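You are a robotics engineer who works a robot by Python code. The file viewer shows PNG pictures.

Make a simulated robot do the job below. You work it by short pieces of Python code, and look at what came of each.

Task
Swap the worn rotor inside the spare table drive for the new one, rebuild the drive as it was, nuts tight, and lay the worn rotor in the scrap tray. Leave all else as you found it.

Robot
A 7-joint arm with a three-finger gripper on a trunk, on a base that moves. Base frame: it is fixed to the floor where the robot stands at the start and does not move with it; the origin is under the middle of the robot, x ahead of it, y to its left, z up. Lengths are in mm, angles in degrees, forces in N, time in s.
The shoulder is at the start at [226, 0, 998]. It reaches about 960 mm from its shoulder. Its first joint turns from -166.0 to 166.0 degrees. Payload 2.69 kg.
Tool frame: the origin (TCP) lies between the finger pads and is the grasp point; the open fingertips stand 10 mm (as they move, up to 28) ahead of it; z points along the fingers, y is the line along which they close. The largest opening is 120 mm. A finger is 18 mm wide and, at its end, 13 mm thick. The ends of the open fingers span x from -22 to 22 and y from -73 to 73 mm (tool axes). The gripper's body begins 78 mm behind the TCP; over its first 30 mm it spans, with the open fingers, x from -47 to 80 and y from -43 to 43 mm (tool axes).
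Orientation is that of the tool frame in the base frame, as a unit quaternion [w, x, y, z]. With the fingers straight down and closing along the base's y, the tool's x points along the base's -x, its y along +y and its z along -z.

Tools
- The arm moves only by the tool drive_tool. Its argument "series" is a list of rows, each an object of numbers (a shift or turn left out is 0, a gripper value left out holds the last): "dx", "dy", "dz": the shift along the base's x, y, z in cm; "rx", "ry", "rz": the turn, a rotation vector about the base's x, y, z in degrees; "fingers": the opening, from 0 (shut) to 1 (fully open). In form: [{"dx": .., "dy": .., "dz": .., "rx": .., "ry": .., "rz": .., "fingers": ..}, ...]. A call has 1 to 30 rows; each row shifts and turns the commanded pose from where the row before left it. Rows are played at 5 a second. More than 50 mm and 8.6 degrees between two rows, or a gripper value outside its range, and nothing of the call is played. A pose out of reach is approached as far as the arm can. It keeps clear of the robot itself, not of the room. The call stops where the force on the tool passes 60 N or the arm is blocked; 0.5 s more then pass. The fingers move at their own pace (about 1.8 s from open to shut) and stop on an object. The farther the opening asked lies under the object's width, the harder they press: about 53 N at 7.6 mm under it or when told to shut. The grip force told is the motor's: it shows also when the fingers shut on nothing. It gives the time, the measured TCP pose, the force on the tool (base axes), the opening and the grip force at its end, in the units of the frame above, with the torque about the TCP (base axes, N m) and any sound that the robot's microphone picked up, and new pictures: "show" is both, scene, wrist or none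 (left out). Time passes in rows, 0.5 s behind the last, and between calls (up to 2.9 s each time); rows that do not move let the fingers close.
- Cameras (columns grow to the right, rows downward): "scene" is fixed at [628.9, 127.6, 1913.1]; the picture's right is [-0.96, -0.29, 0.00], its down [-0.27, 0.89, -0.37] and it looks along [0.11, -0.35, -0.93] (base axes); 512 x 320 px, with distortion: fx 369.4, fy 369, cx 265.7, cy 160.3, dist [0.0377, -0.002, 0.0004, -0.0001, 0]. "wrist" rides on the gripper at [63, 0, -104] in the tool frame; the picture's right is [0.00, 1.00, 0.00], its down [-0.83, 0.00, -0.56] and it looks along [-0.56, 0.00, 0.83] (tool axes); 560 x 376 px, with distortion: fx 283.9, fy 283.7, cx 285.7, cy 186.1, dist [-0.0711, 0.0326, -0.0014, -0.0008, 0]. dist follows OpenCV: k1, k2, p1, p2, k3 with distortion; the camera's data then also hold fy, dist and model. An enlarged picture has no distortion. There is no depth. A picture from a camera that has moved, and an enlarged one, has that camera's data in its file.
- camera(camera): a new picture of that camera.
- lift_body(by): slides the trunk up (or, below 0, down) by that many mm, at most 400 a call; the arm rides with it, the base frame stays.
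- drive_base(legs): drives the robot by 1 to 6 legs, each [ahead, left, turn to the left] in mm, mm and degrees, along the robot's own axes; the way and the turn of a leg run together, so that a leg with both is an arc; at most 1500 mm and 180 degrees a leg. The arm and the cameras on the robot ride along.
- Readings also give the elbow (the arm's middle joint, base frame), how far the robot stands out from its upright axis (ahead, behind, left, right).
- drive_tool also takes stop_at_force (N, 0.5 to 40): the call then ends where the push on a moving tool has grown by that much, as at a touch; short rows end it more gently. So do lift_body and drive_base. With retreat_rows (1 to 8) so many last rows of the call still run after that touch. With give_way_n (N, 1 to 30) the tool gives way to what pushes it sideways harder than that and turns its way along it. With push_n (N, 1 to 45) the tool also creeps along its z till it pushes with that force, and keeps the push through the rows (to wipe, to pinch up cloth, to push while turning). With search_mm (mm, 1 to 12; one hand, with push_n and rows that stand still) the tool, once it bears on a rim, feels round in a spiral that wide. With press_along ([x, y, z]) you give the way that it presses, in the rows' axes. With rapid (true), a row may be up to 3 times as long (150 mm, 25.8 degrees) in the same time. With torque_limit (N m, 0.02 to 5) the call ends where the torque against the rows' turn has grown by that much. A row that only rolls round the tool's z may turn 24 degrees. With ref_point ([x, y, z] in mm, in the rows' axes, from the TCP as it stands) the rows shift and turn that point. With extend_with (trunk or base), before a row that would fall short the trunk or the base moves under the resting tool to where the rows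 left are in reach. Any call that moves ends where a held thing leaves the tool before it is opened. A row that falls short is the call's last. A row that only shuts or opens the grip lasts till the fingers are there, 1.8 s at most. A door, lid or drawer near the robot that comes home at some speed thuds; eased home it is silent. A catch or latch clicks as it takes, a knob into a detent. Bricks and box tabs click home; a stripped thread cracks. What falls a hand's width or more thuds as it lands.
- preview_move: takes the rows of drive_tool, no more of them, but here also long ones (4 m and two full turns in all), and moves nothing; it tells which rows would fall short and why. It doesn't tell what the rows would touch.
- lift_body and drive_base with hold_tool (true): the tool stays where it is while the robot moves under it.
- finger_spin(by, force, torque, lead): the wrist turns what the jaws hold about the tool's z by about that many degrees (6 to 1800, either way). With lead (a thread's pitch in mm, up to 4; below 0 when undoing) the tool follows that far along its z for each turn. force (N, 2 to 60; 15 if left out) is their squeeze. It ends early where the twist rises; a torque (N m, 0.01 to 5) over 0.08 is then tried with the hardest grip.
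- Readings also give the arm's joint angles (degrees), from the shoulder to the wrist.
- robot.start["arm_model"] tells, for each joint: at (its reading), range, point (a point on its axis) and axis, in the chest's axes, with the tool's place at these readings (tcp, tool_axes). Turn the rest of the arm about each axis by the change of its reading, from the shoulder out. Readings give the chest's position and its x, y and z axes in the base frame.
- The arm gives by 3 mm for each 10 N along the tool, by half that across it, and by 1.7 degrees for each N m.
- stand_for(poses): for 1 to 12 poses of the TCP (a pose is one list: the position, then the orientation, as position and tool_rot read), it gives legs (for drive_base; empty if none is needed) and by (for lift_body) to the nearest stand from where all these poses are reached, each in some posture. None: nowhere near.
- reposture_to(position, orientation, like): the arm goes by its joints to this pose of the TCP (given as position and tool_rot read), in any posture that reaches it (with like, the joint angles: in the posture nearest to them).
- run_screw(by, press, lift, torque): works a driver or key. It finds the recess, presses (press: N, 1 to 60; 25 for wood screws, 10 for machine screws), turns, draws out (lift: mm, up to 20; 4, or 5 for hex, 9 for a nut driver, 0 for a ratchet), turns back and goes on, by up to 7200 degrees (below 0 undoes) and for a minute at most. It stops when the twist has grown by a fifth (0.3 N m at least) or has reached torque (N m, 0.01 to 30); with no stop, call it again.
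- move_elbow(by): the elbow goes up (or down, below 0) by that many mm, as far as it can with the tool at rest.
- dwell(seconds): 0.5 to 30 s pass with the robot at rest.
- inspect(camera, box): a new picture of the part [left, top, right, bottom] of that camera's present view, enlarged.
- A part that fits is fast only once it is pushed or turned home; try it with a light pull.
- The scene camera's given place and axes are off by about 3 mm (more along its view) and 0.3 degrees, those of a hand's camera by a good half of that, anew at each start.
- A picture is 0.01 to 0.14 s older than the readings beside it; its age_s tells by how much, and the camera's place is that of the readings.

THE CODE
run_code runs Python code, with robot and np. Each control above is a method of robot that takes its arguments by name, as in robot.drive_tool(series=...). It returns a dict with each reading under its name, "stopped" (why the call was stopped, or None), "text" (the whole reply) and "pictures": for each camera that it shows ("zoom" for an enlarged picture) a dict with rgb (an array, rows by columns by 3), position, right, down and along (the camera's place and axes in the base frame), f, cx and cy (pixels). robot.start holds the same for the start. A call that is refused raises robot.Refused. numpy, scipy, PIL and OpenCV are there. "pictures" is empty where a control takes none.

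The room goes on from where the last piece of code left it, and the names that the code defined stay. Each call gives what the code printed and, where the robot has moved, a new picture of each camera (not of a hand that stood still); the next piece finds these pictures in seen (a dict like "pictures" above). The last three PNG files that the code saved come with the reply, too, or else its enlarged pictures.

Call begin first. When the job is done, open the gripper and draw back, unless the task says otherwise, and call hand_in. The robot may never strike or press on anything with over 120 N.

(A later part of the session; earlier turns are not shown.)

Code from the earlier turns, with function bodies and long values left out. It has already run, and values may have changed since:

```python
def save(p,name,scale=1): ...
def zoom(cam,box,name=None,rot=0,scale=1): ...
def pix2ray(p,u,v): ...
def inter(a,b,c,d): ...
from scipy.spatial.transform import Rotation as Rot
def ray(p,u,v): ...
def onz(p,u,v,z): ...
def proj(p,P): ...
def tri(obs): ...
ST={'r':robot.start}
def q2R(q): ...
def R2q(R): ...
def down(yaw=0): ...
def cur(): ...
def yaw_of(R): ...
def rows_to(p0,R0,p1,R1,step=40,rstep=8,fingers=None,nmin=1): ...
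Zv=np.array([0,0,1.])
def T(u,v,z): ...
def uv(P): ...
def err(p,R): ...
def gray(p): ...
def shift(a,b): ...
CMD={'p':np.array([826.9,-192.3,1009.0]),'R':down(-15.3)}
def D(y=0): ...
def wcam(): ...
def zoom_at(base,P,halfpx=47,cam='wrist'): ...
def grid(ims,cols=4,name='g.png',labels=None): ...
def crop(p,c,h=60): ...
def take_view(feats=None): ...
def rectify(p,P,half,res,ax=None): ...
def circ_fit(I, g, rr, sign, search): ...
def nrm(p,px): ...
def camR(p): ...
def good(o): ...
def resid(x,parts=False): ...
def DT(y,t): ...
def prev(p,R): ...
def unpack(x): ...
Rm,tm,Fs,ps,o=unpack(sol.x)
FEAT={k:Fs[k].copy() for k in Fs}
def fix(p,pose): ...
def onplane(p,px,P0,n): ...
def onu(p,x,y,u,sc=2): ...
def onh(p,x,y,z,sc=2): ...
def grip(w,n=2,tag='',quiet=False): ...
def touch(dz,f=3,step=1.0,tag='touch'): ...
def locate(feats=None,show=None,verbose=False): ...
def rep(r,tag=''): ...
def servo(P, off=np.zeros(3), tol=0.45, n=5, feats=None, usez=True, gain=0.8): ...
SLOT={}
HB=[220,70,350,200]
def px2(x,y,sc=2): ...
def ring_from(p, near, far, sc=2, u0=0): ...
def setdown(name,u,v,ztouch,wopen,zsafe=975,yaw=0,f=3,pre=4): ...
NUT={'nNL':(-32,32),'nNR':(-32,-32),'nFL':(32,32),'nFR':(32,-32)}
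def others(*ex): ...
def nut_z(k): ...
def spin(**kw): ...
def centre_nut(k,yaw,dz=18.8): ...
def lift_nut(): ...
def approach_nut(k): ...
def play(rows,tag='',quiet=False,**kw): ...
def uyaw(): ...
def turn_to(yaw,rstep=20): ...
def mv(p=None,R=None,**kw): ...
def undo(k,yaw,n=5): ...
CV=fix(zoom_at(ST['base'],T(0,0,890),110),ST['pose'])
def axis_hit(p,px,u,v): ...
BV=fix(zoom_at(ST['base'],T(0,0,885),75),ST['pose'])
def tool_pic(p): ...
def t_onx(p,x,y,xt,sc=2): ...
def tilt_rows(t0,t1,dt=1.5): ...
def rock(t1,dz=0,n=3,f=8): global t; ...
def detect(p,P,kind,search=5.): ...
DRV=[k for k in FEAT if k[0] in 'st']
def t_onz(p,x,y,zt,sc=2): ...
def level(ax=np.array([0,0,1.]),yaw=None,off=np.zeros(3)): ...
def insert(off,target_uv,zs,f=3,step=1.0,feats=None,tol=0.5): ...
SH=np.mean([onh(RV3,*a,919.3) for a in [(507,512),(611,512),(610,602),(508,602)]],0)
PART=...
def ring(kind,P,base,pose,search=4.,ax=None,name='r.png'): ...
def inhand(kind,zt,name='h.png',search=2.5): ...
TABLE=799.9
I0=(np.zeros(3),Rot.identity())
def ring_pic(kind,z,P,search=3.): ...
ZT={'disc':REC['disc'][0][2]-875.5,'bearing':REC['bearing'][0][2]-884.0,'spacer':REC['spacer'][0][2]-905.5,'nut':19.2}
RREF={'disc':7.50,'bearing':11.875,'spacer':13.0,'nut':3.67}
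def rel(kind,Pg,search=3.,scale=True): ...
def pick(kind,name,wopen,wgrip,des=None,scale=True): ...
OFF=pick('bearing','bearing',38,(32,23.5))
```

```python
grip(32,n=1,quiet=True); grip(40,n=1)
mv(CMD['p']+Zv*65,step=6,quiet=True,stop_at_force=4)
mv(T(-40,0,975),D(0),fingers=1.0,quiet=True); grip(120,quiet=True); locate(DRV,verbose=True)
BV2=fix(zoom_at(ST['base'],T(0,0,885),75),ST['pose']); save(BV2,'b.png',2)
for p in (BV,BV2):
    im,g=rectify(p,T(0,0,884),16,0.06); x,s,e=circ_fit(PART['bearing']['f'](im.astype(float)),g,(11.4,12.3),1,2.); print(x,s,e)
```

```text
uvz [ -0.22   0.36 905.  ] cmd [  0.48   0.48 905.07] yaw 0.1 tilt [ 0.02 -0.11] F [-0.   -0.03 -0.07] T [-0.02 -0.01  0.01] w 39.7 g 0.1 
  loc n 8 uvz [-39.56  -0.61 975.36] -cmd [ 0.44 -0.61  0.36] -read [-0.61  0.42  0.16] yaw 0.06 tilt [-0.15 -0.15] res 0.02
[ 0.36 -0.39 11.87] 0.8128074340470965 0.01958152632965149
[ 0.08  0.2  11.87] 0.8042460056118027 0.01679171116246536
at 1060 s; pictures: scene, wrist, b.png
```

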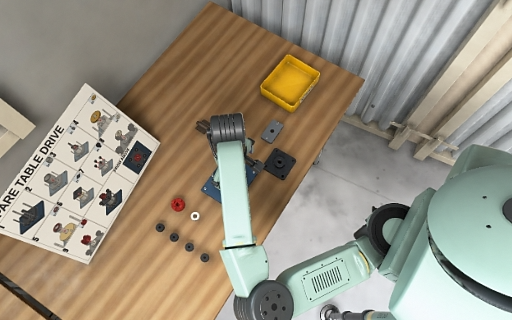

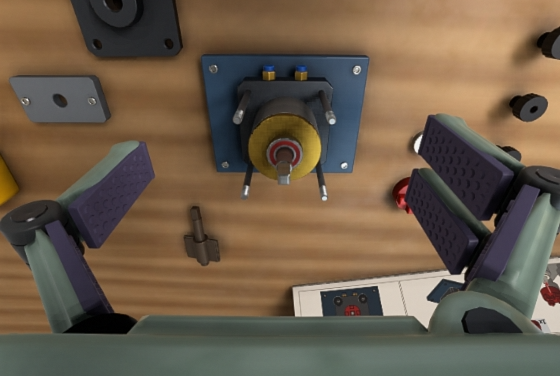

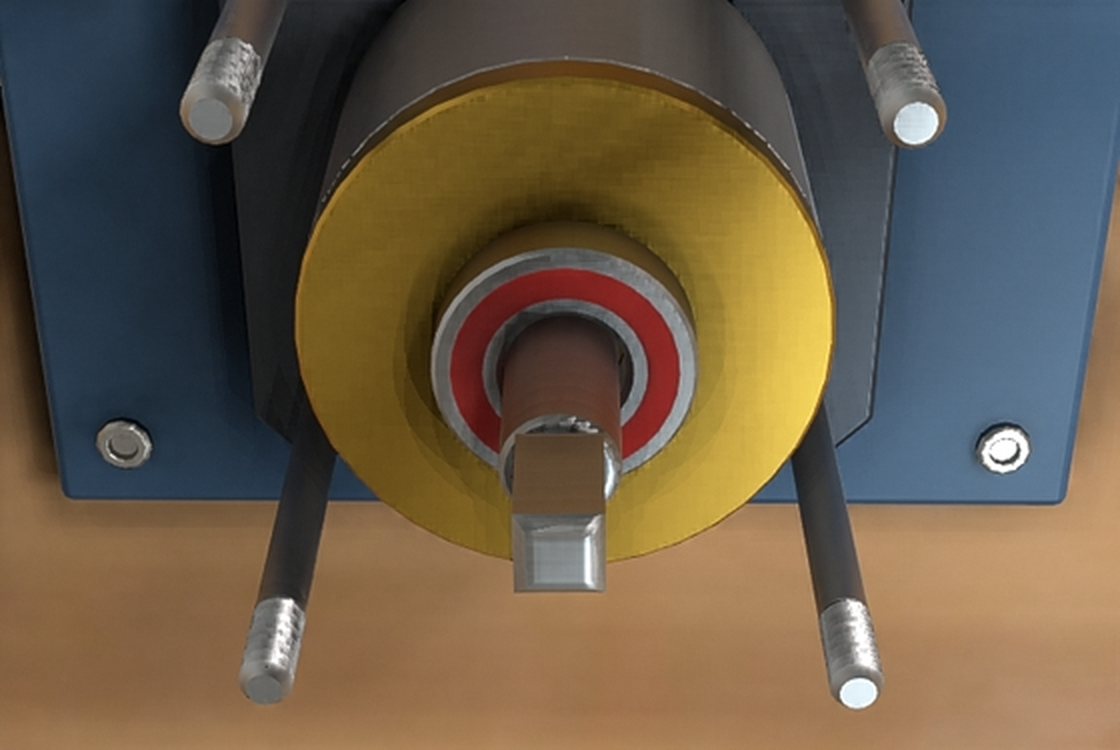

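```python
PART['hole']=dict(h=8.3,R=(4.3,4.9),f=lambda f:np.log(f.sum(-1)+30))
def cover_rel(zt,c=np.array([0,0.3]),search=3.5):
    b=fix(wcam(),I0); Ps=[]; ims=[]
    for sy in (-1,1):
        Pg=np.array([c[0]+32,c[1]+32*sy,zt]); z=fix(zoom_at(b,Pg),I0)
        P,r_,s_,e_,im=ring_pic('hole',z,Pg,search); Ps.append(P); ims.append(im); print('    hole',P,'r %.2f s %.2f e %.3f'%(r_,s_,e_))
    k=64/np.linalg.norm(Ps[1]-Ps[0]); Ps=[tm+(P-tm)*k for P in Ps]
    ey=(Ps[1]-Ps[0])/64; ex=np.array([ey[1],-ey[0],0]); C=(Ps[0]+Ps[1])/2-32*ex
    ang=np.degrees(np.arctan2(ex[1],ex[0])); ST['ims']=ims
    print('  cover centre',C,'angle %.2f'%ang); return C,ang
s=SLOT['cover']
mv(T(-100,-135,975),D(0),fingers=48/120,quiet=True,hold=0)
mv(s['cmd']+Zv*25,step=20,quiet=True)
mv(s['cmd']+Zv*5,step=3,quiet=True,stop_at_force=3,hold=2)
C,ang=cover_rel(cur()[0][2]-TABLE-8.3); ims=ST['ims']
des=np.array([0,0.4,30.3])
for i in range(4):
    e=C-des
    if abs(e[0])<0.6 and abs(e[1])<0.9 and abs(e[2])<0.8 and abs(ang)<0.3: break
    mv(CMD['p']+CMD['R'].apply(e)*(1 if i==0 else 0.75),CMD['R']*Rot.from_euler('z',ang,degrees=True),step=1.5,quiet=True,stop_at_force=3,hold=2)
    C,ang=cover_rel(30.3); ims+=ST['ims']
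grid(ims,4,'g.png')
```

```text
hole [ 32.48 -31.37  38.  ] r 4.61 s 0.61 e 0.011
    hole [32.41 33.19 38.  ] r 4.60 s 0.97 e 0.011
  cover centre [ 0.7   0.88 36.78] angle 0.06
    hole [ 32.57 -31.37  30.3 ] r 4.61 s 0.58 e 0.010
    hole [32.49 33.14 30.3 ] r 4.60 s 0.98 e 0.009
  cover centre [ 0.76  0.85 29.24] angle 0.07
    hole [ 31.17 -31.66  30.3 ] r 4.61 s 0.60 e 0.013
    hole [31.1  32.83 30.3 ] r 4.59 s 0.98 e 0.009
  cover centre [-0.64  0.56 29.3 ] angle 0.06
    hole [ 31.44 -31.44  30.3 ] r 4.58 s 0.59 e 0.011
    hole [31.37 32.52 30.3 ] r 4.56 s 0.95 e 0.008
  cover centre [-0.61  0.51 30.37] angle 0.06
    hole [ 32.55 -31.72  30.3 ] r 4.53 s 0.63 e 0.016
    hole [32.47 31.76 30.3 ] r 4.52 s 0.97 e 0.008
  cover centre [ 0.27 -0.03 31.39] angle 0.07
at 1069 s; pictures: scene, wrist, g.png
```

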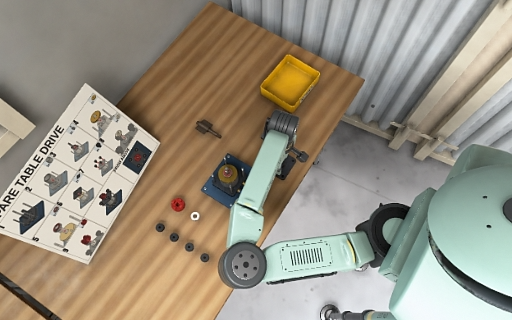

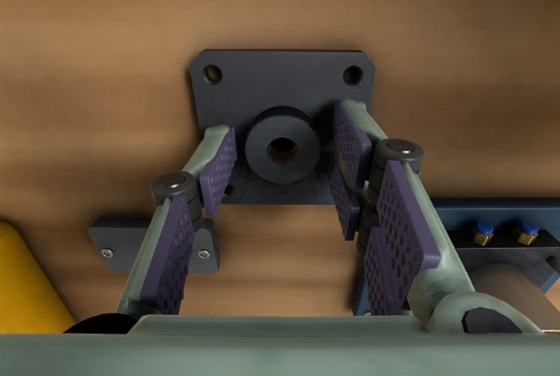

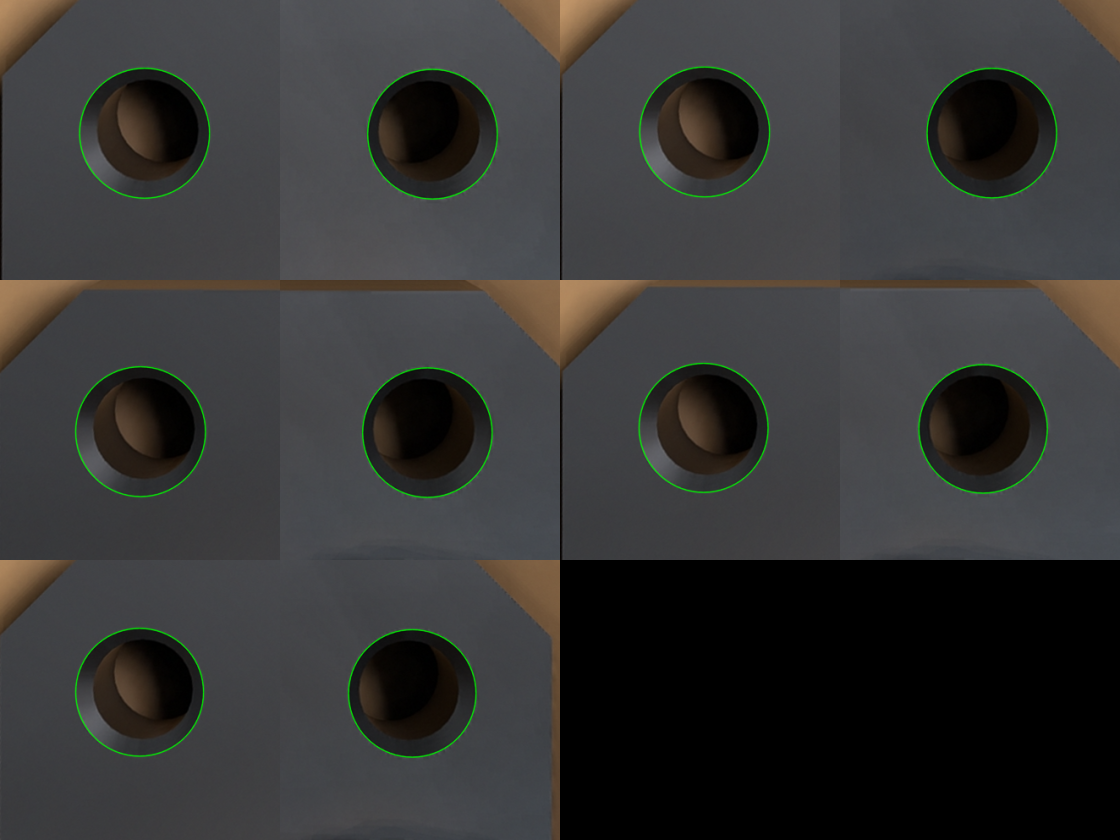

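```python
grip(40,quiet=True); grip(30.5,n=3)
mv(CMD['p']+Zv*12,step=2.5,hold=2)
C,ang=cover_rel(31.4)
mv(CMD['p']*[1,1,0]+Zv*975,step=12,quiet=True,hold=0)
mv(T(0,-0.5,975),D(0),step=12,quiet=True,hold=2)
C,ang=cover_rel(C[2],C[:2],2.); OFF=C.copy()
locate(DRV,verbose=True,show='g.png'); level(yaw=ang)
servo(T(0.1,0,934),off=OFF,tol=0.5,n=4,feats=DRV)
save(zoom('wrist',[160,10,410,220]),'a.png',2)
```

```text
uvz [-101.03 -133.68  838.2 ] cmd [-100.33 -134.    838.71] yaw -0.4 tilt [0.1  0.13] F [-0.1  -0.33  0.18] T [ 0.03 -0.04 -0.02] w 34.9 g 30.4 
 uvz [ -99.84 -134.6   851.4 ] cmd [-100.33 -134.    850.71] yaw -0.4 tilt [0.1  0.13] F [-0.36  0.2  -1.6 ] T [ 0.01  0.02 -0.04] w 34.9 g 30.0 
    hole [ 31.99 -31.65  31.4 ] r 4.58 s 0.62 e 0.019
    hole [32.53 32.36 31.4 ] r 4.56 s 0.99 e 0.009
  cover centre [ 0.27  0.63 31.37] angle -0.48
    hole [ 32.01 -31.62  31.37] r 4.57 s 0.58 e 0.014
    hole [32.54 32.34 31.37] r 4.56 s 0.93 e 0.010
  cover centre [ 0.26  0.62 31.43] angle -0.47
  loc n 2 uvz [ -3.07   0.63 974.44] -cmd [-3.07  1.13 -0.56] -read [-0.59 -0.76 -0.86] yaw 0.04 tilt [-0.03  0.08] res 0.01
  levelled by [-0.09 -0.01 -0.51]
  servo n 2 err [ 3.63  0.09 -8.92] yaw -0.49 tilt [-0.   0.1]
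  servo n 2 err [-0.03  0.71 -1.44] yaw -0.48 tilt [-0.02 -0.02]
  servo n 2 err [ 0.71  0.16 -1.18] yaw -0.47 tilt [0.13 0.14]
  servo n 2 err [-1.18  0.2  -0.2 ] yaw -0.46 tilt [-0.04  0.06]
  servo n 2 err [ 0.32  0.04 -0.77] yaw -0.48 tilt [0.07 0.11]
at 1081 s; pictures: scene, wrist, g.png, a.png
```

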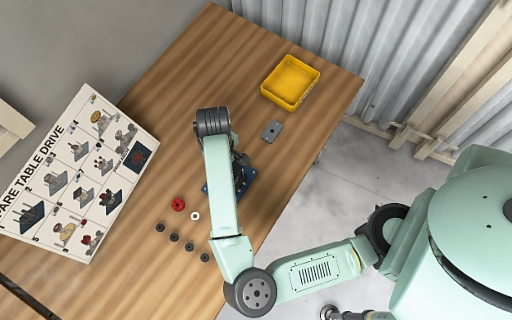

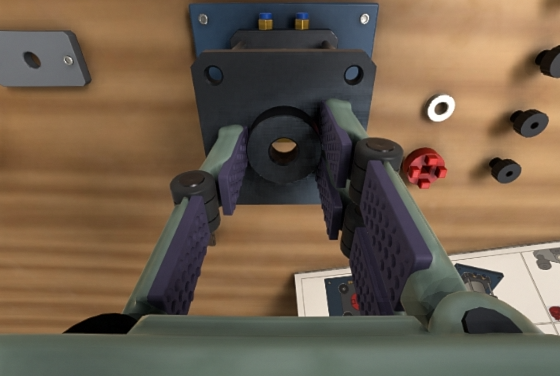

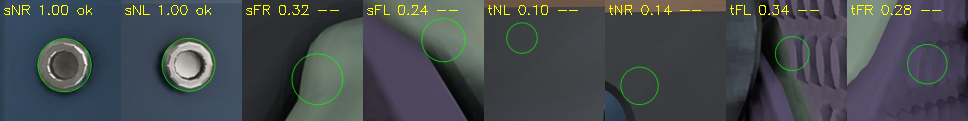

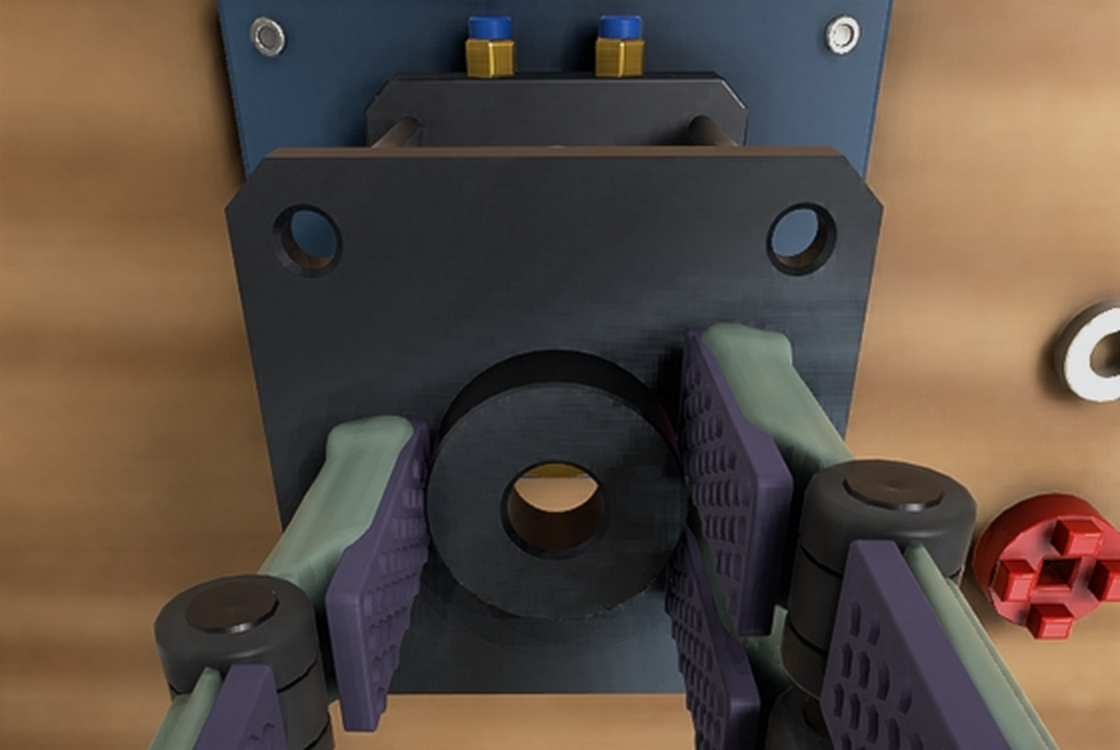

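```python
r=insert(OFF,(0.1,0),[927,921,915,910,906,902,897,893,889,886,882],f=3,feats=['sNR','sNL'])
save(zoom('wrist',[160,10,410,220]),'a.png',2)
```

```text
at [  0.04  -0.43 926.57] n 2 F [ 0.14 -0.27 -2.  ] w 34.9 g 29.8
  at [  1.2    1.   920.82] n 2 F [ 0.13 -0.14 -1.4 ] w 34.9 g 30.2
  at [ -0.16  -0.76 913.48] n 2 F [-0.16 -0.22 -1.8 ] w 34.9 g 29.6
  at [  0.52   0.61 910.46] n 2 F [ 0.43 -0.16 -1.37] w 34.9 g 30.7
  at [ -0.13   0.08 905.56] n 2 F [ 0.25  0.1  -1.81] w 34.9 g 30.5
  at [  0.5   -0.28 903.14] n 2 F [-0.1   0.16 -1.74] w 34.9 g 30.2
  at [  0.29   0.42 896.34] n 2 F [-0.03 -0.1  -1.98] w 34.9 g 30.1
  at [  0.74  -0.43 892.45] n 2 F [-1.15 -0.05 -1.59] w 34.9 g 30.2
  at [ -0.62  -0.18 888.67] n 2 F [ 0.09 -0.18 -1.93] w 34.9 g 30.4
 uvz [ -0.43  -0.74 919.7 ] cmd [  1.67   0.25 920.08] yaw -0.5 tilt [-0.01  0.11] F [ 1.06  0.29 -2.7 ] T [-0.01  0.02  0.02] w 34.9 g 30.5 STOP stopped in row 3: the force on the tool changed by as much as was asked; the commanded pose now lies on the row's line, as far along as the tool got
  at [ -0.6   -0.35 888.64] n 2 F [ 1.06  0.29 -2.7 ] w 34.9 g 30.5
at 1097 s; pictures: scene, wrist, a.png
```

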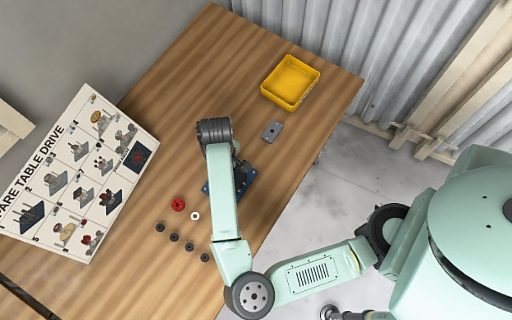

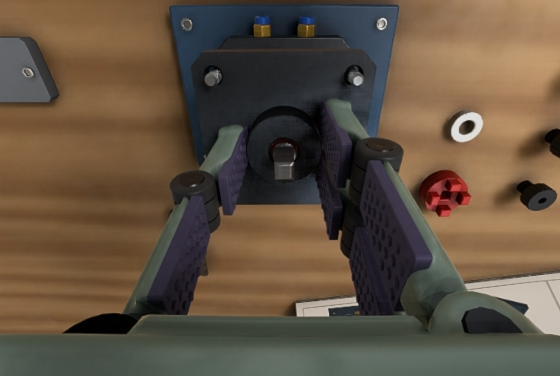

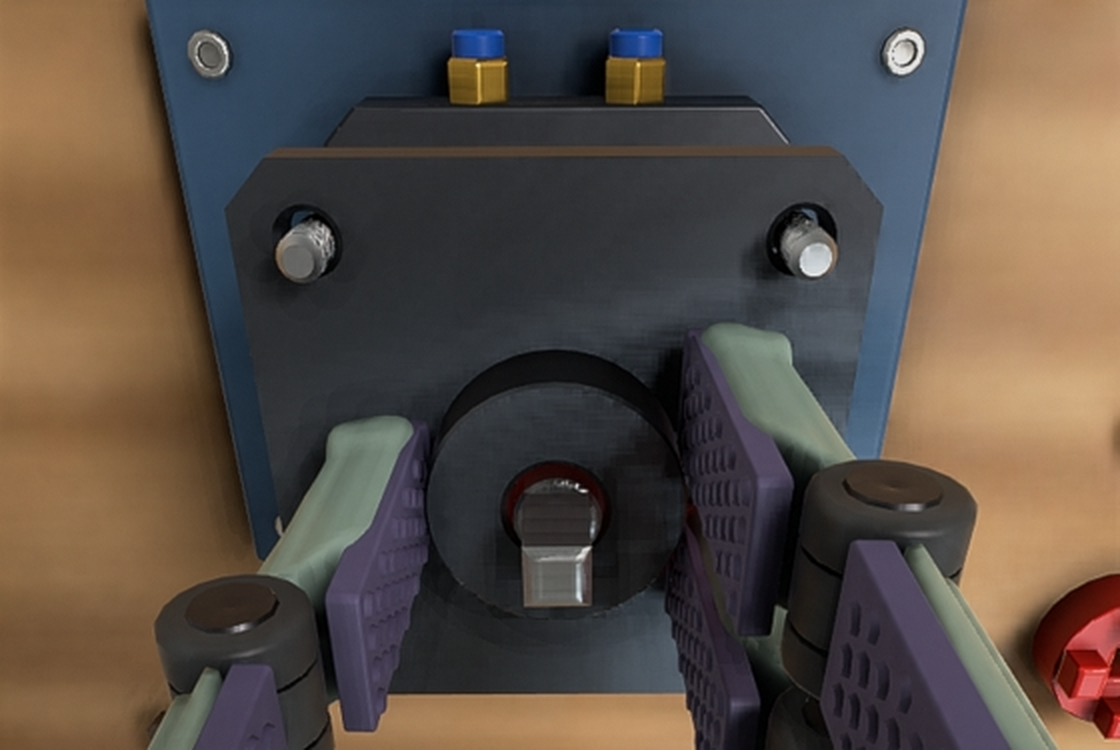

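```python
r=insert(OFF,(0.1,0),[888.5,886,882],f=6,feats=['sNR','sNL'],step=0.7)
save(zoom('wrist',[160,10,410,220]),'a.png',2)
```

```text
at [ -0.58  -0.35 888.67] n 2 F [ 0.21  0.42 -1.01] w 34.9 g 30.1
  at [  0.42   0.19 886.18] n 2 F [ 0.11  0.01 -1.63] w 34.9 g 30.4
 uvz [  0.39   0.42 915.1 ] cmd [  2.5    0.68 915.1 ] yaw -0.5 tilt [0.08 0.24] F [-0.2   1.09  0.5 ] T [ 0.05 -0.05  0.02] w 34.9 g 30.5 STOP stopped in row 6: the force on the tool changed by as much as was asked; the commanded pose now lies on the row's line, as far along as the tool got
  at [  0.46   0.13 884.39] n 2 F [-0.2   1.09  0.5 ] w 34.9 g 30.5
at 1101 s; pictures: scene, wrist, a.png
```

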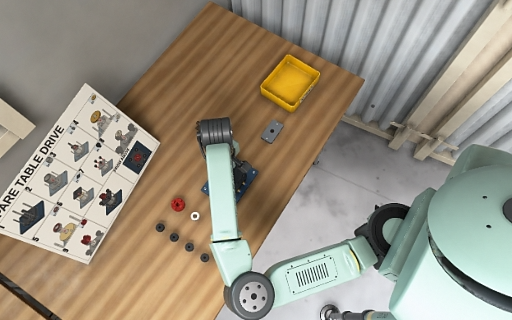

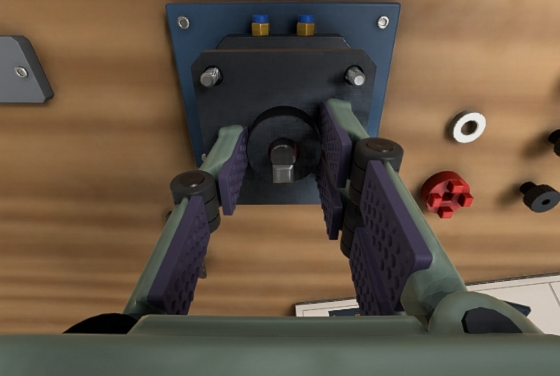

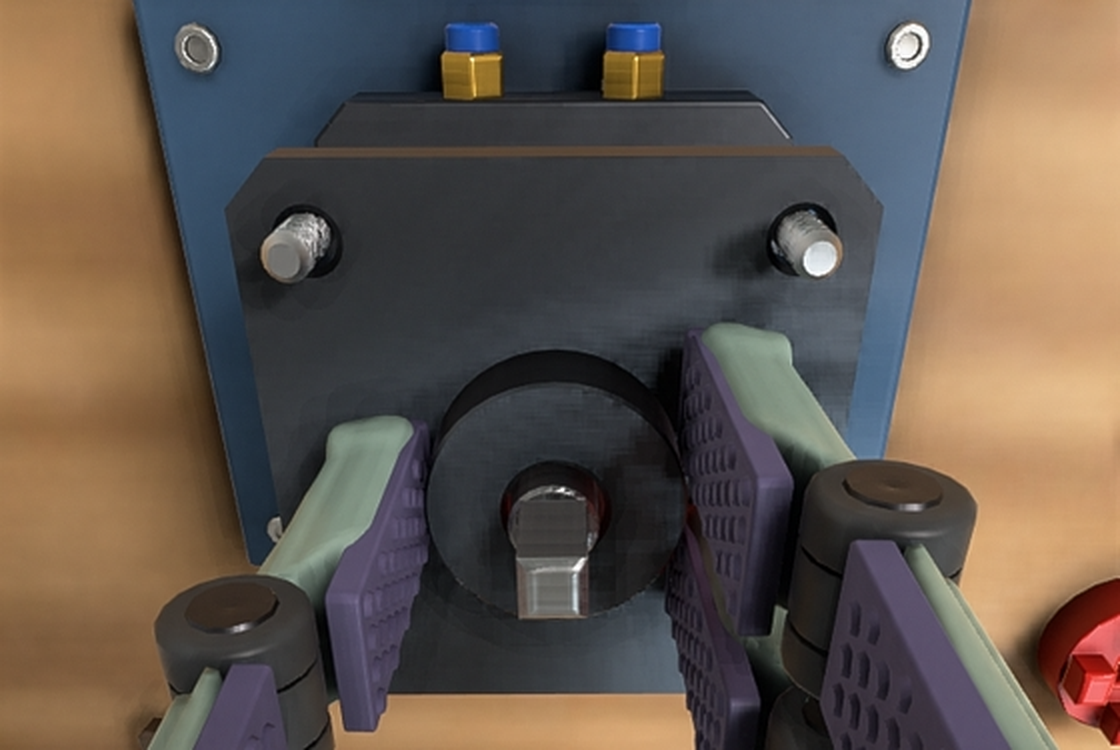

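```python
grip(39,n=1,quiet=True); grip(46,n=1)
mv(CMD['p']+Zv*50,step=6,quiet=True,stop_at_force=4)
mv(T(-26,0,985),D(0),fingers=1.0,quiet=True); grip(120,quiet=True); locate(DRV,verbose=True)
CV2=fix(zoom_at(ST['base'],T(0,0,890),110),ST['pose']); save(CV2,'b.png',2)
a,g=rectify(CV,T(0,0,884),48,0.16); b,g=rectify(CV2,T(0,0,884),48,0.16); grid([a,b],2,'g.png',['before','now'])
```

```text
uvz [  0.39   0.42 915.1 ] cmd [  2.5    0.68 915.1 ] yaw -0.5 tilt [0.08 0.24] F [-0.07 -0.07  0.2 ] T [-0.01 -0.   -0.02] w 45.5 g 0.2 
  loc n 8 uvz [-26.94  -0.69 984.27] -cmd [-0.94 -0.69 -0.73] -read [-1.13  0.22  0.17] yaw 0.01 tilt [ 0.18 -0.04] res 0.02
at 1107 s; pictures: scene, wrist, b.png, g.png
```

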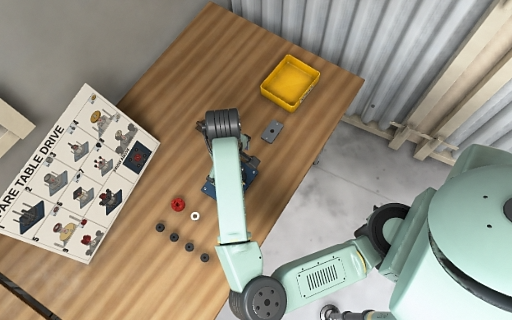

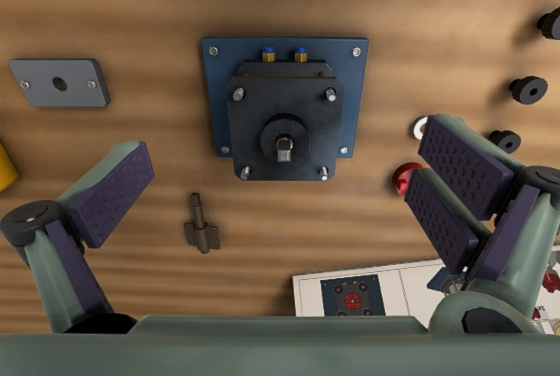

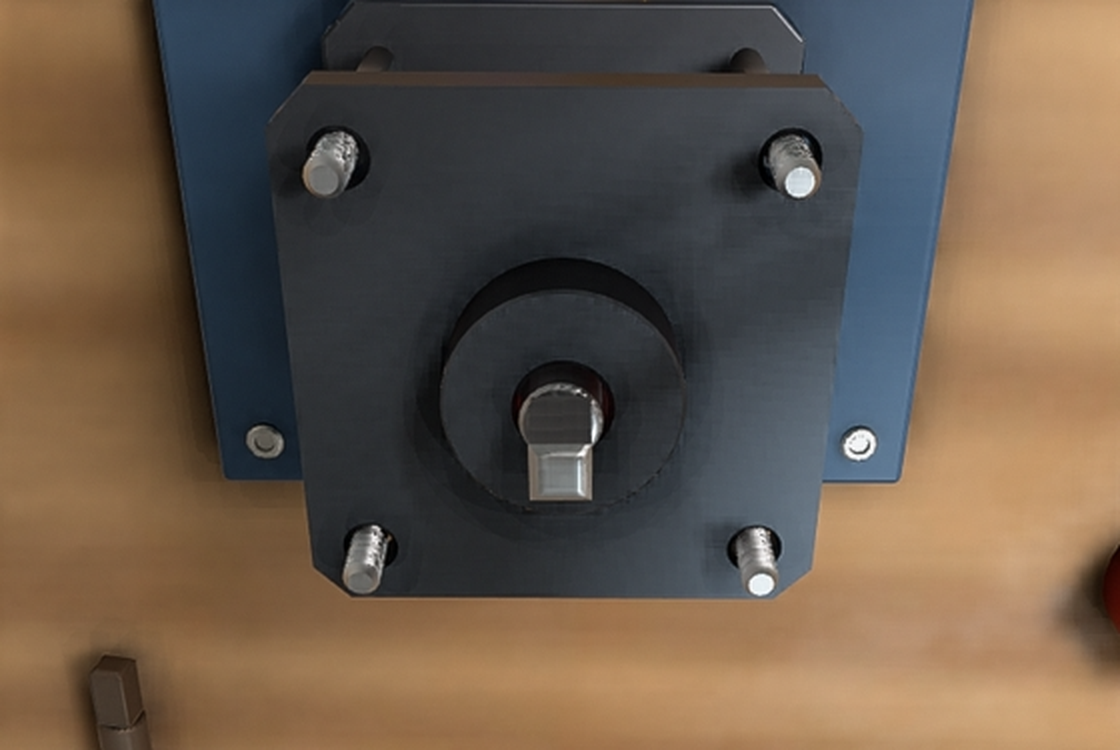

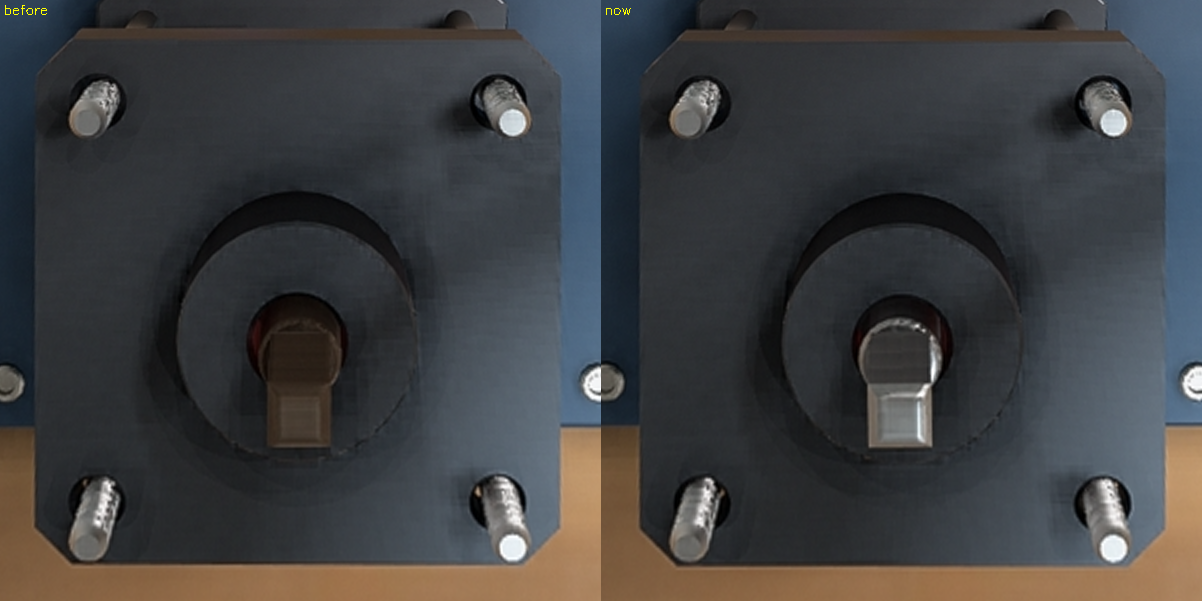

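```python
def fetch_nut(k):
    s=SLOT[k]
    mv(s['cmd']*[1,1,0]+Zv*975,D(0),fingers=36/120,quiet=True,hold=0)
    OFF=pick('nut',k,36,(29,20),des=np.array([0,0.4,20.5]),scale=False)
    return OFF
def place_nut(k,OFF):
    u,v=NUT[k]
    mv(CMD['p']*[1,1,0]+Zv*975,step=15,quiet=True,hold=0)
    mv(T(u,v,975),D(0),step=15,quiet=True,hold=0)
    mv(T(u,v,952),step=6,quiet=True,hold=2,stop_at_force=3)
    fe=[f for f in FEAT if f[0] in 'stn' and f!='t'+k[1:]]
    locate(fe,verbose=True); level(yaw=0)
    o=rel('nut',OFF,2.,scale=False)
    servo(T(u,v,925),off=o,tol=0.4,n=5,feats=fe)
    r=insert(o,(u,v),[921.5,919,916,914,910],f=2.5,step=0.7,feats=fe,tol=0.4)
    return o,fe
OFF=fetch_nut('nNL')
o,fe=place_nut('nNL',OFF)
save(zoom('wrist',HB),'a.png',2)
```

```text
rel nut [-0.78  1.36 27.4 ] r 3.678 s 0.99 e 0.012
  rel nut [-1.11 -0.49 19.5 ] r 3.678 s 0.99 e 0.012
  rel nut [ 0.42  0.11 20.3 ] r 3.676 s 0.99 e 0.012
 uvz [-75.2  234.96 845.1 ] cmd [-73.39 235.29 843.75] yaw -0.2 tilt [0.11 0.02] F [-0.13 -0.03  0.27] T [0.02 0.01 0.03] w 24.2 g 24.4 
  rel nut [ 0.34  0.64 20.3 ] r 3.693 s 0.90 e 0.012
  rel nut [ 0.34  0.64 20.3 ] r 3.693 s 0.89 e 0.012
 uvz [-74.94 233.68 856.  ] cmd [-73.39 235.29 855.75] yaw -0.2 tilt [0.11 0.02] F [-0.22 -0.12  0.12] T [ 0.   -0.01 -0.01] w 24.2 g 24.0 
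  loc n 3 uvz [-33.47  30.06 952.58] -cmd [-1.47 -1.94  0.58] -read [0.65 0.17 0.18] yaw -0.13 tilt [0.13 0.03] res 0.01
  levelled by [0.01 0.14 0.13]
  rel nut [ 0.47  0.62 20.3 ] r 3.383 s 0.95 e 0.020
  servo n 3 err [ 1.95  1.33 -7.22] yaw 0.39 tilt [-0.19 -0.17]
  servo n 4 err [-0.38  0.27 -1.46] yaw 0.15 tilt [-0.07 -0.11]
  servo n 4 err [ 1.06  0.13 -0.29] yaw 0.15 tilt [-0.07 -0.07]
  servo n 4 err [ 0.12 -0.42 -0.28] yaw 0.17 tilt [-0.07 -0.07]
  servo n 4 err [-0.33  0.48 -0.18] yaw 0.15 tilt [-0.05 -0.08]
  servo n 4 err [ 0.06 -0.39 -0.09] yaw 0.16 tilt [-0.07 -0.07]
  at [-31.72  32.52 920.75] n 4 F [-0.22  0.12 -0.33] w 24.2 g 24.0
  at [-31.78  32.44 919.11] n 4 F [-0.33 -0.11  0.01] w 24.2 g 23.0
  at [-31.77  32.39 917.01] n 4 F [-0.36 -0.46  0.31] w 24.2 g 23.8
  at [-31.84  32.31 914.29] n 4 F [ 0.02 -0.19 -0.11] w 24.2 g 23.0
 uvz [-30.68  30.94 934.  ] cmd [-30.51  32.61 934.  ] yaw 0.2 tilt [-0.11 -0.02] F [ 0.43 -0.81  0.6 ] T [-0.02  0.03 -0.02] w 24.2 g 23.6 STOP stopped in row 3: the force on the tool changed by as much as was asked; the commanded pose now lies on the row's line, as far along as the tool got
  at [-32.26  31.98 913.55] n 4 F [ 0.43 -0.81  0.6 ] w 24.2 g 23.6
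at 1137 s; pictures: scene, wrist, g.png, a.png
```

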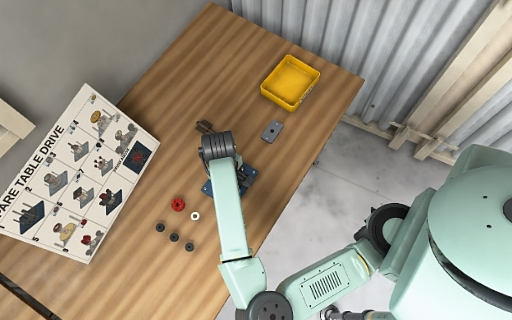

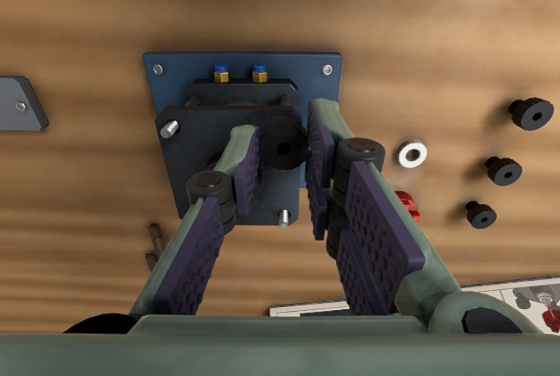

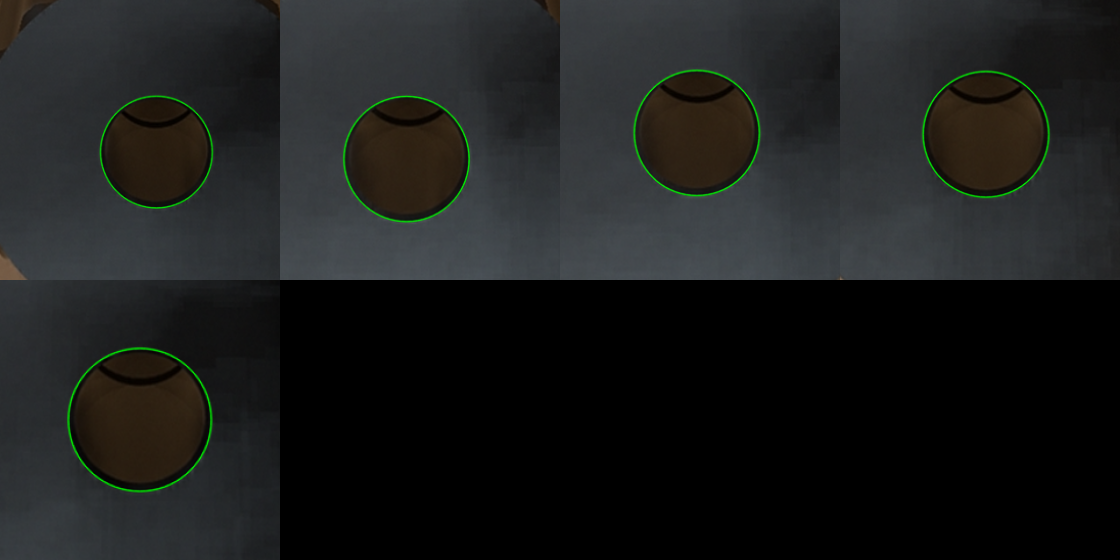

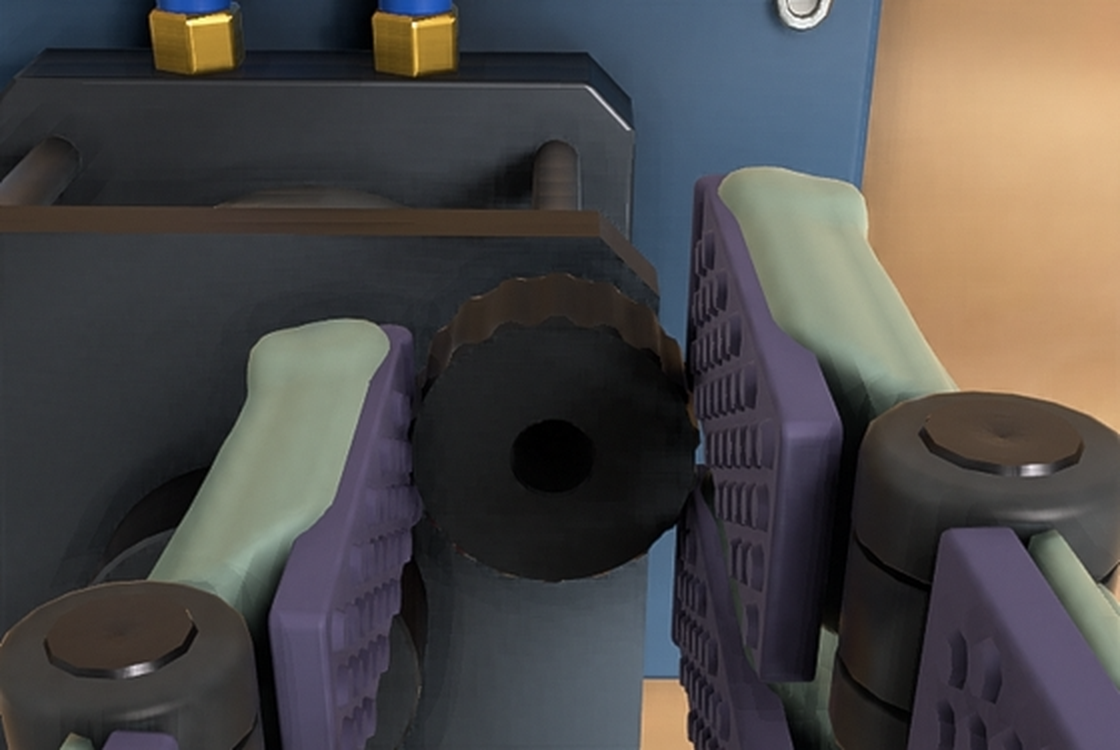

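```python
def turn_about(yaw,off,rstep=12,dz=0,**kw):
    d=yaw-uyaw(); n=int(np.ceil(abs(d)/min(rstep,8.4))); P=CMD['p']+CMD['R'].apply(off); p,R=CMD['p'],CMD['R']; R0=R; rows=[]
    for k in range(1,n+1):
        R1=Rot.from_euler('z',d*k/n,degrees=True)*R0; p1=P+Zv*dz*k/n-R1.apply(off); rows+=rows_to(p,R,p1,R1,step=100,rstep=100); p,R=p1,R1
    rows+=[{'dx':0}]*2
    for i in range(0,len(rows),30):
        r=play(rows[i:i+30],**kw)
        if r['stopped']: break
    return r
r=turn_about(180,o)
r=play([{'dz':-0.05}]*2+[{'dx':0}]*2)
r=spin(by=720,force=15,lead=1.0)
print(r['text'])
```

```text
uvz [-32.08  32.63 933.4 ] cmd [-31.55  33.82 934.  ] yaw 180.4 tilt [ 0.26 -0.2 ] F [ 0.35 -2.66 -0.87] T [-0.04 -0.   -0.07] w 24.2 g 24.2 
 uvz [-32.08  32.63 933.4 ] cmd [-31.55  33.82 933.  ] yaw 180.4 tilt [ 0.39 -0.29] F [ 2.07 -2.98 -0.06] T [-0.07 -0.04 -0.05] w 24.2 g 23.6 
spin uvz [-32.45  32.84 931.5 ] cmd [-32.45  32.84 931.5 ] yaw 1.1 tilt [ 0.33 -0.65] F [-0.27  0.09 -0.57] T [-0.01 -0.02 -0.01] w 35.8 g 0.0 
    > fingers rolled: 720.0
    > strokes: 5
   j7 127.7 time 1180.0
time: 1180.0
position: [823.2, -152.8, 931.5]
tool_rot: [0.002, 0.125, 0.992, -0.006]
contact_force: [0.0, -0.2, -1.2]
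mean force: [-0.24, 0.16, -0.57]
wrist_torque: [-0.02, -0.02, -0.01]
grip_width: 35.8
grasp_force: 0.0
joint angles: [-63.9, 93.7, 66.5, 111.9, 76.9, 109.4, 127.7]
elbow: [659.5, 145.4, 1036.8]
trunk travel left (down, up): [-575.0, 39.0]
robot x, y, heading: [176.8, -39.5, -15.5]
stands out: [702.0, 306.0, 379.0, 306.0]
chest position: [297.9, -76.8, 997.3]
chest axes: [[0.9637, -0.267, 0.0], [0.267, 0.9637, 0.0], [0.0, 0.0, 1.0]]
fingers rolled: 720.0
strokes: 5
at 1180 s; pictures: scene, wrist
```

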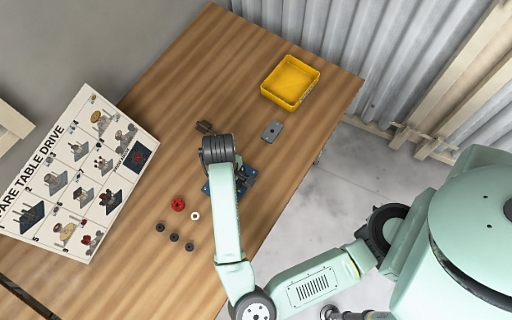

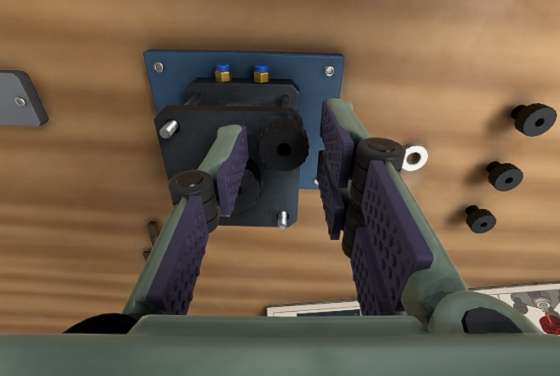

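```python
NZ={}
def check_nut(k,zg):
    u,v=NUT[k]; NZ[k]=zg
    y=uyaw(); mv(T(u,v,zg+20.5),D(y),fingers=35/120,quiet=True)
    if abs(y)>1: turn_to(0,16)
    fe=[f for f in FEAT if f[0] in 'stn' and f[1:]!=k[1:]]
    locate(fe,verbose=True); zt=nut_z(k)
    e=T(u,v,zt+20.3)-ST['pose'][0]
    if np.linalg.norm(e)>0.7: mv(CMD['p']+0.8*e,quiet=True)
    return zt
zt=check_nut('nNL',911.3)
```

```text
loc n 3 uvz [-31.92  30.72 931.64] -cmd [ 0.08 -1.28 -0.16] -read [ 0.19 -0.13  0.24] yaw -0.25 tilt [-0.11 -0.03] res 0.01
   nut nNL [-32.    31.99 910.65] r 3.38 score 0.98
at 1182 s; pictures: scene, wrist, 2281_zoom.png, 2282_zoom.png, 2283_zoom.png
```

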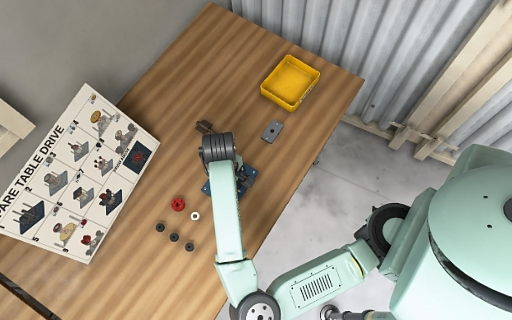

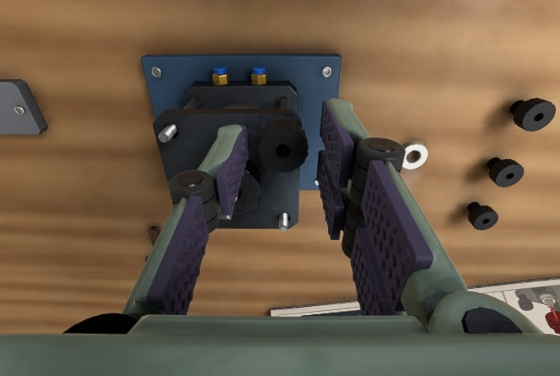

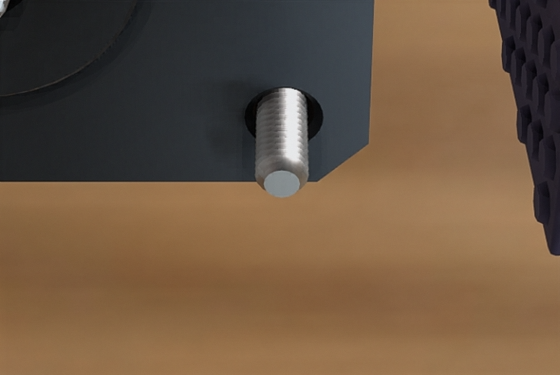

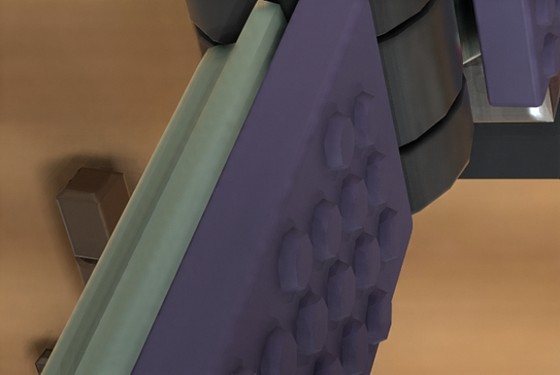

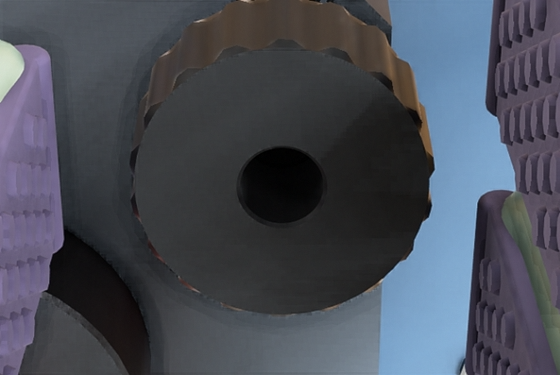

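```python
turn_to(180,16)
r=spin(by=900,force=15,lead=1.0)
zt=check_nut('nNL',909.0)
save(zoom('wrist',HB),'a.png',2)
```

```text
spin uvz [-32.26  32.16 928.1 ] cmd [-32.26  32.16 928.1 ] yaw 9.5 tilt [ 0.27 -0.17] F [-0.1   0.07  0.03] T [ 0.04  0.   -0.01] w 36.3 g 0.5 
    > fingers rolled: 900.0
    > strokes: 6
   j7 118.0 time 1236.5
  loc n 3 uvz [-31.94  31.57 928.73] -cmd [ 0.06 -0.43 -0.77] -read [ 1.   -0.41  0.63] yaw 0.18 tilt [0.09 0.17] res 0.02
   nut nNL [-32.    31.97 907.98] r 3.37 score 0.98
at 1238 s; pictures: scene, wrist, a.png
```

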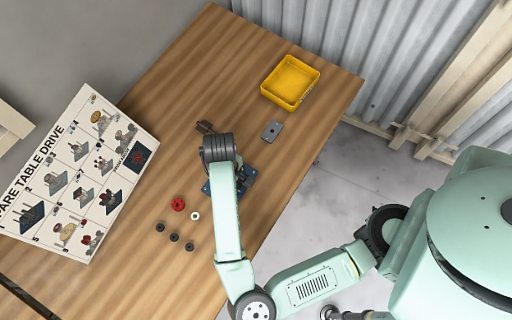

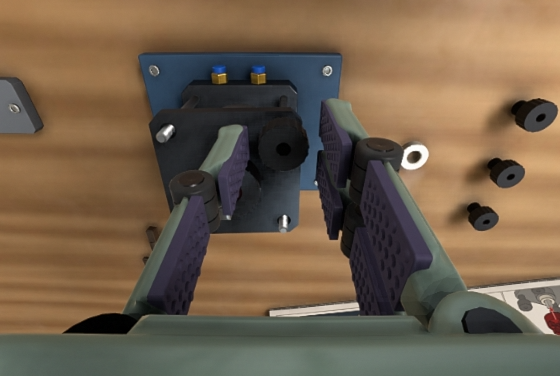

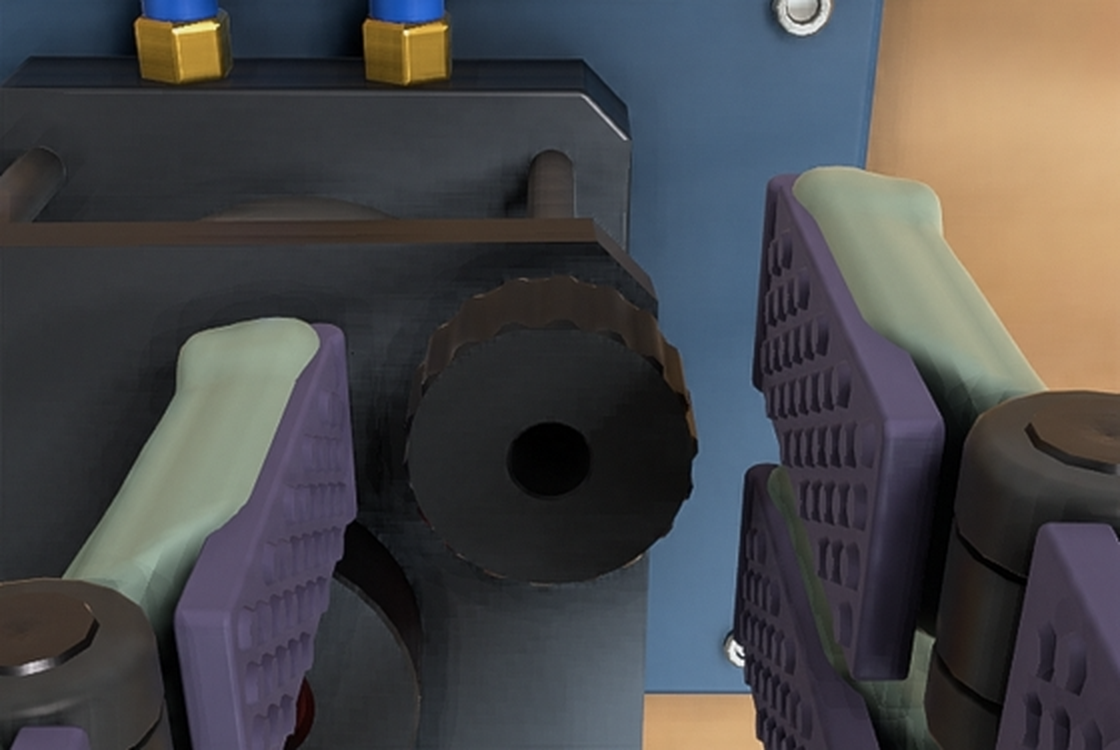

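```python
r=spin(by=-450,force=15,lead=-1.0)
zt=check_nut('nNL',909.2)
mv(CMD['p']+Zv*45,step=6,quiet=True,stop_at_force=4)
mv(T(-26,0,985),D(0),fingers=1.0,quiet=True); grip(120,quiet=True); locate([f for f in DRV if f!='tNL'],verbose=True); nut_z('nNL')
CV3=fix(zoom_at(ST['base'],T(0,0,890),110),ST['pose'])
a,g=rectify(CV2,T(0,0,884),48,0.16); b,g=rectify(CV3,T(0,0,884),48,0.16); grid([a,b],2,'g.png',['before','now'])
```

```text
spin uvz [-31.45  31.87 930.5 ] cmd [-31.45  31.87 930.5 ] yaw 90.1 tilt [-0.39  0.44] F [ 0.06 -0.    0.  ] T [ 0.03 -0.   -0.02] w 35.3 g 0.0 
    > fingers rolled: -450.0
    > strokes: 4
   j7 39.6 time 1273.9
  loc n 3 uvz [-31.7   31.93 929.55] -cmd [ 0.3  -0.07 -0.15] -read [ 0.25 -0.21 -0.25] yaw -0.08 tilt [-0.   -0.03] res 0.02
   nut nNL [-32.    31.96 909.35] r 3.40 score 0.99
  loc n 7 uvz [-26.41  -1.03 982.81] -cmd [-0.41 -1.03 -2.19] -read [-0.14 -0.3  -0.69] yaw 0.21 tilt [-0.11  0.16] res 0.02
   nut nNL [-32.02  32.04 909.17] r 3.42 score 1.00
at 1281 s; pictures: scene, wrist, g.png
```

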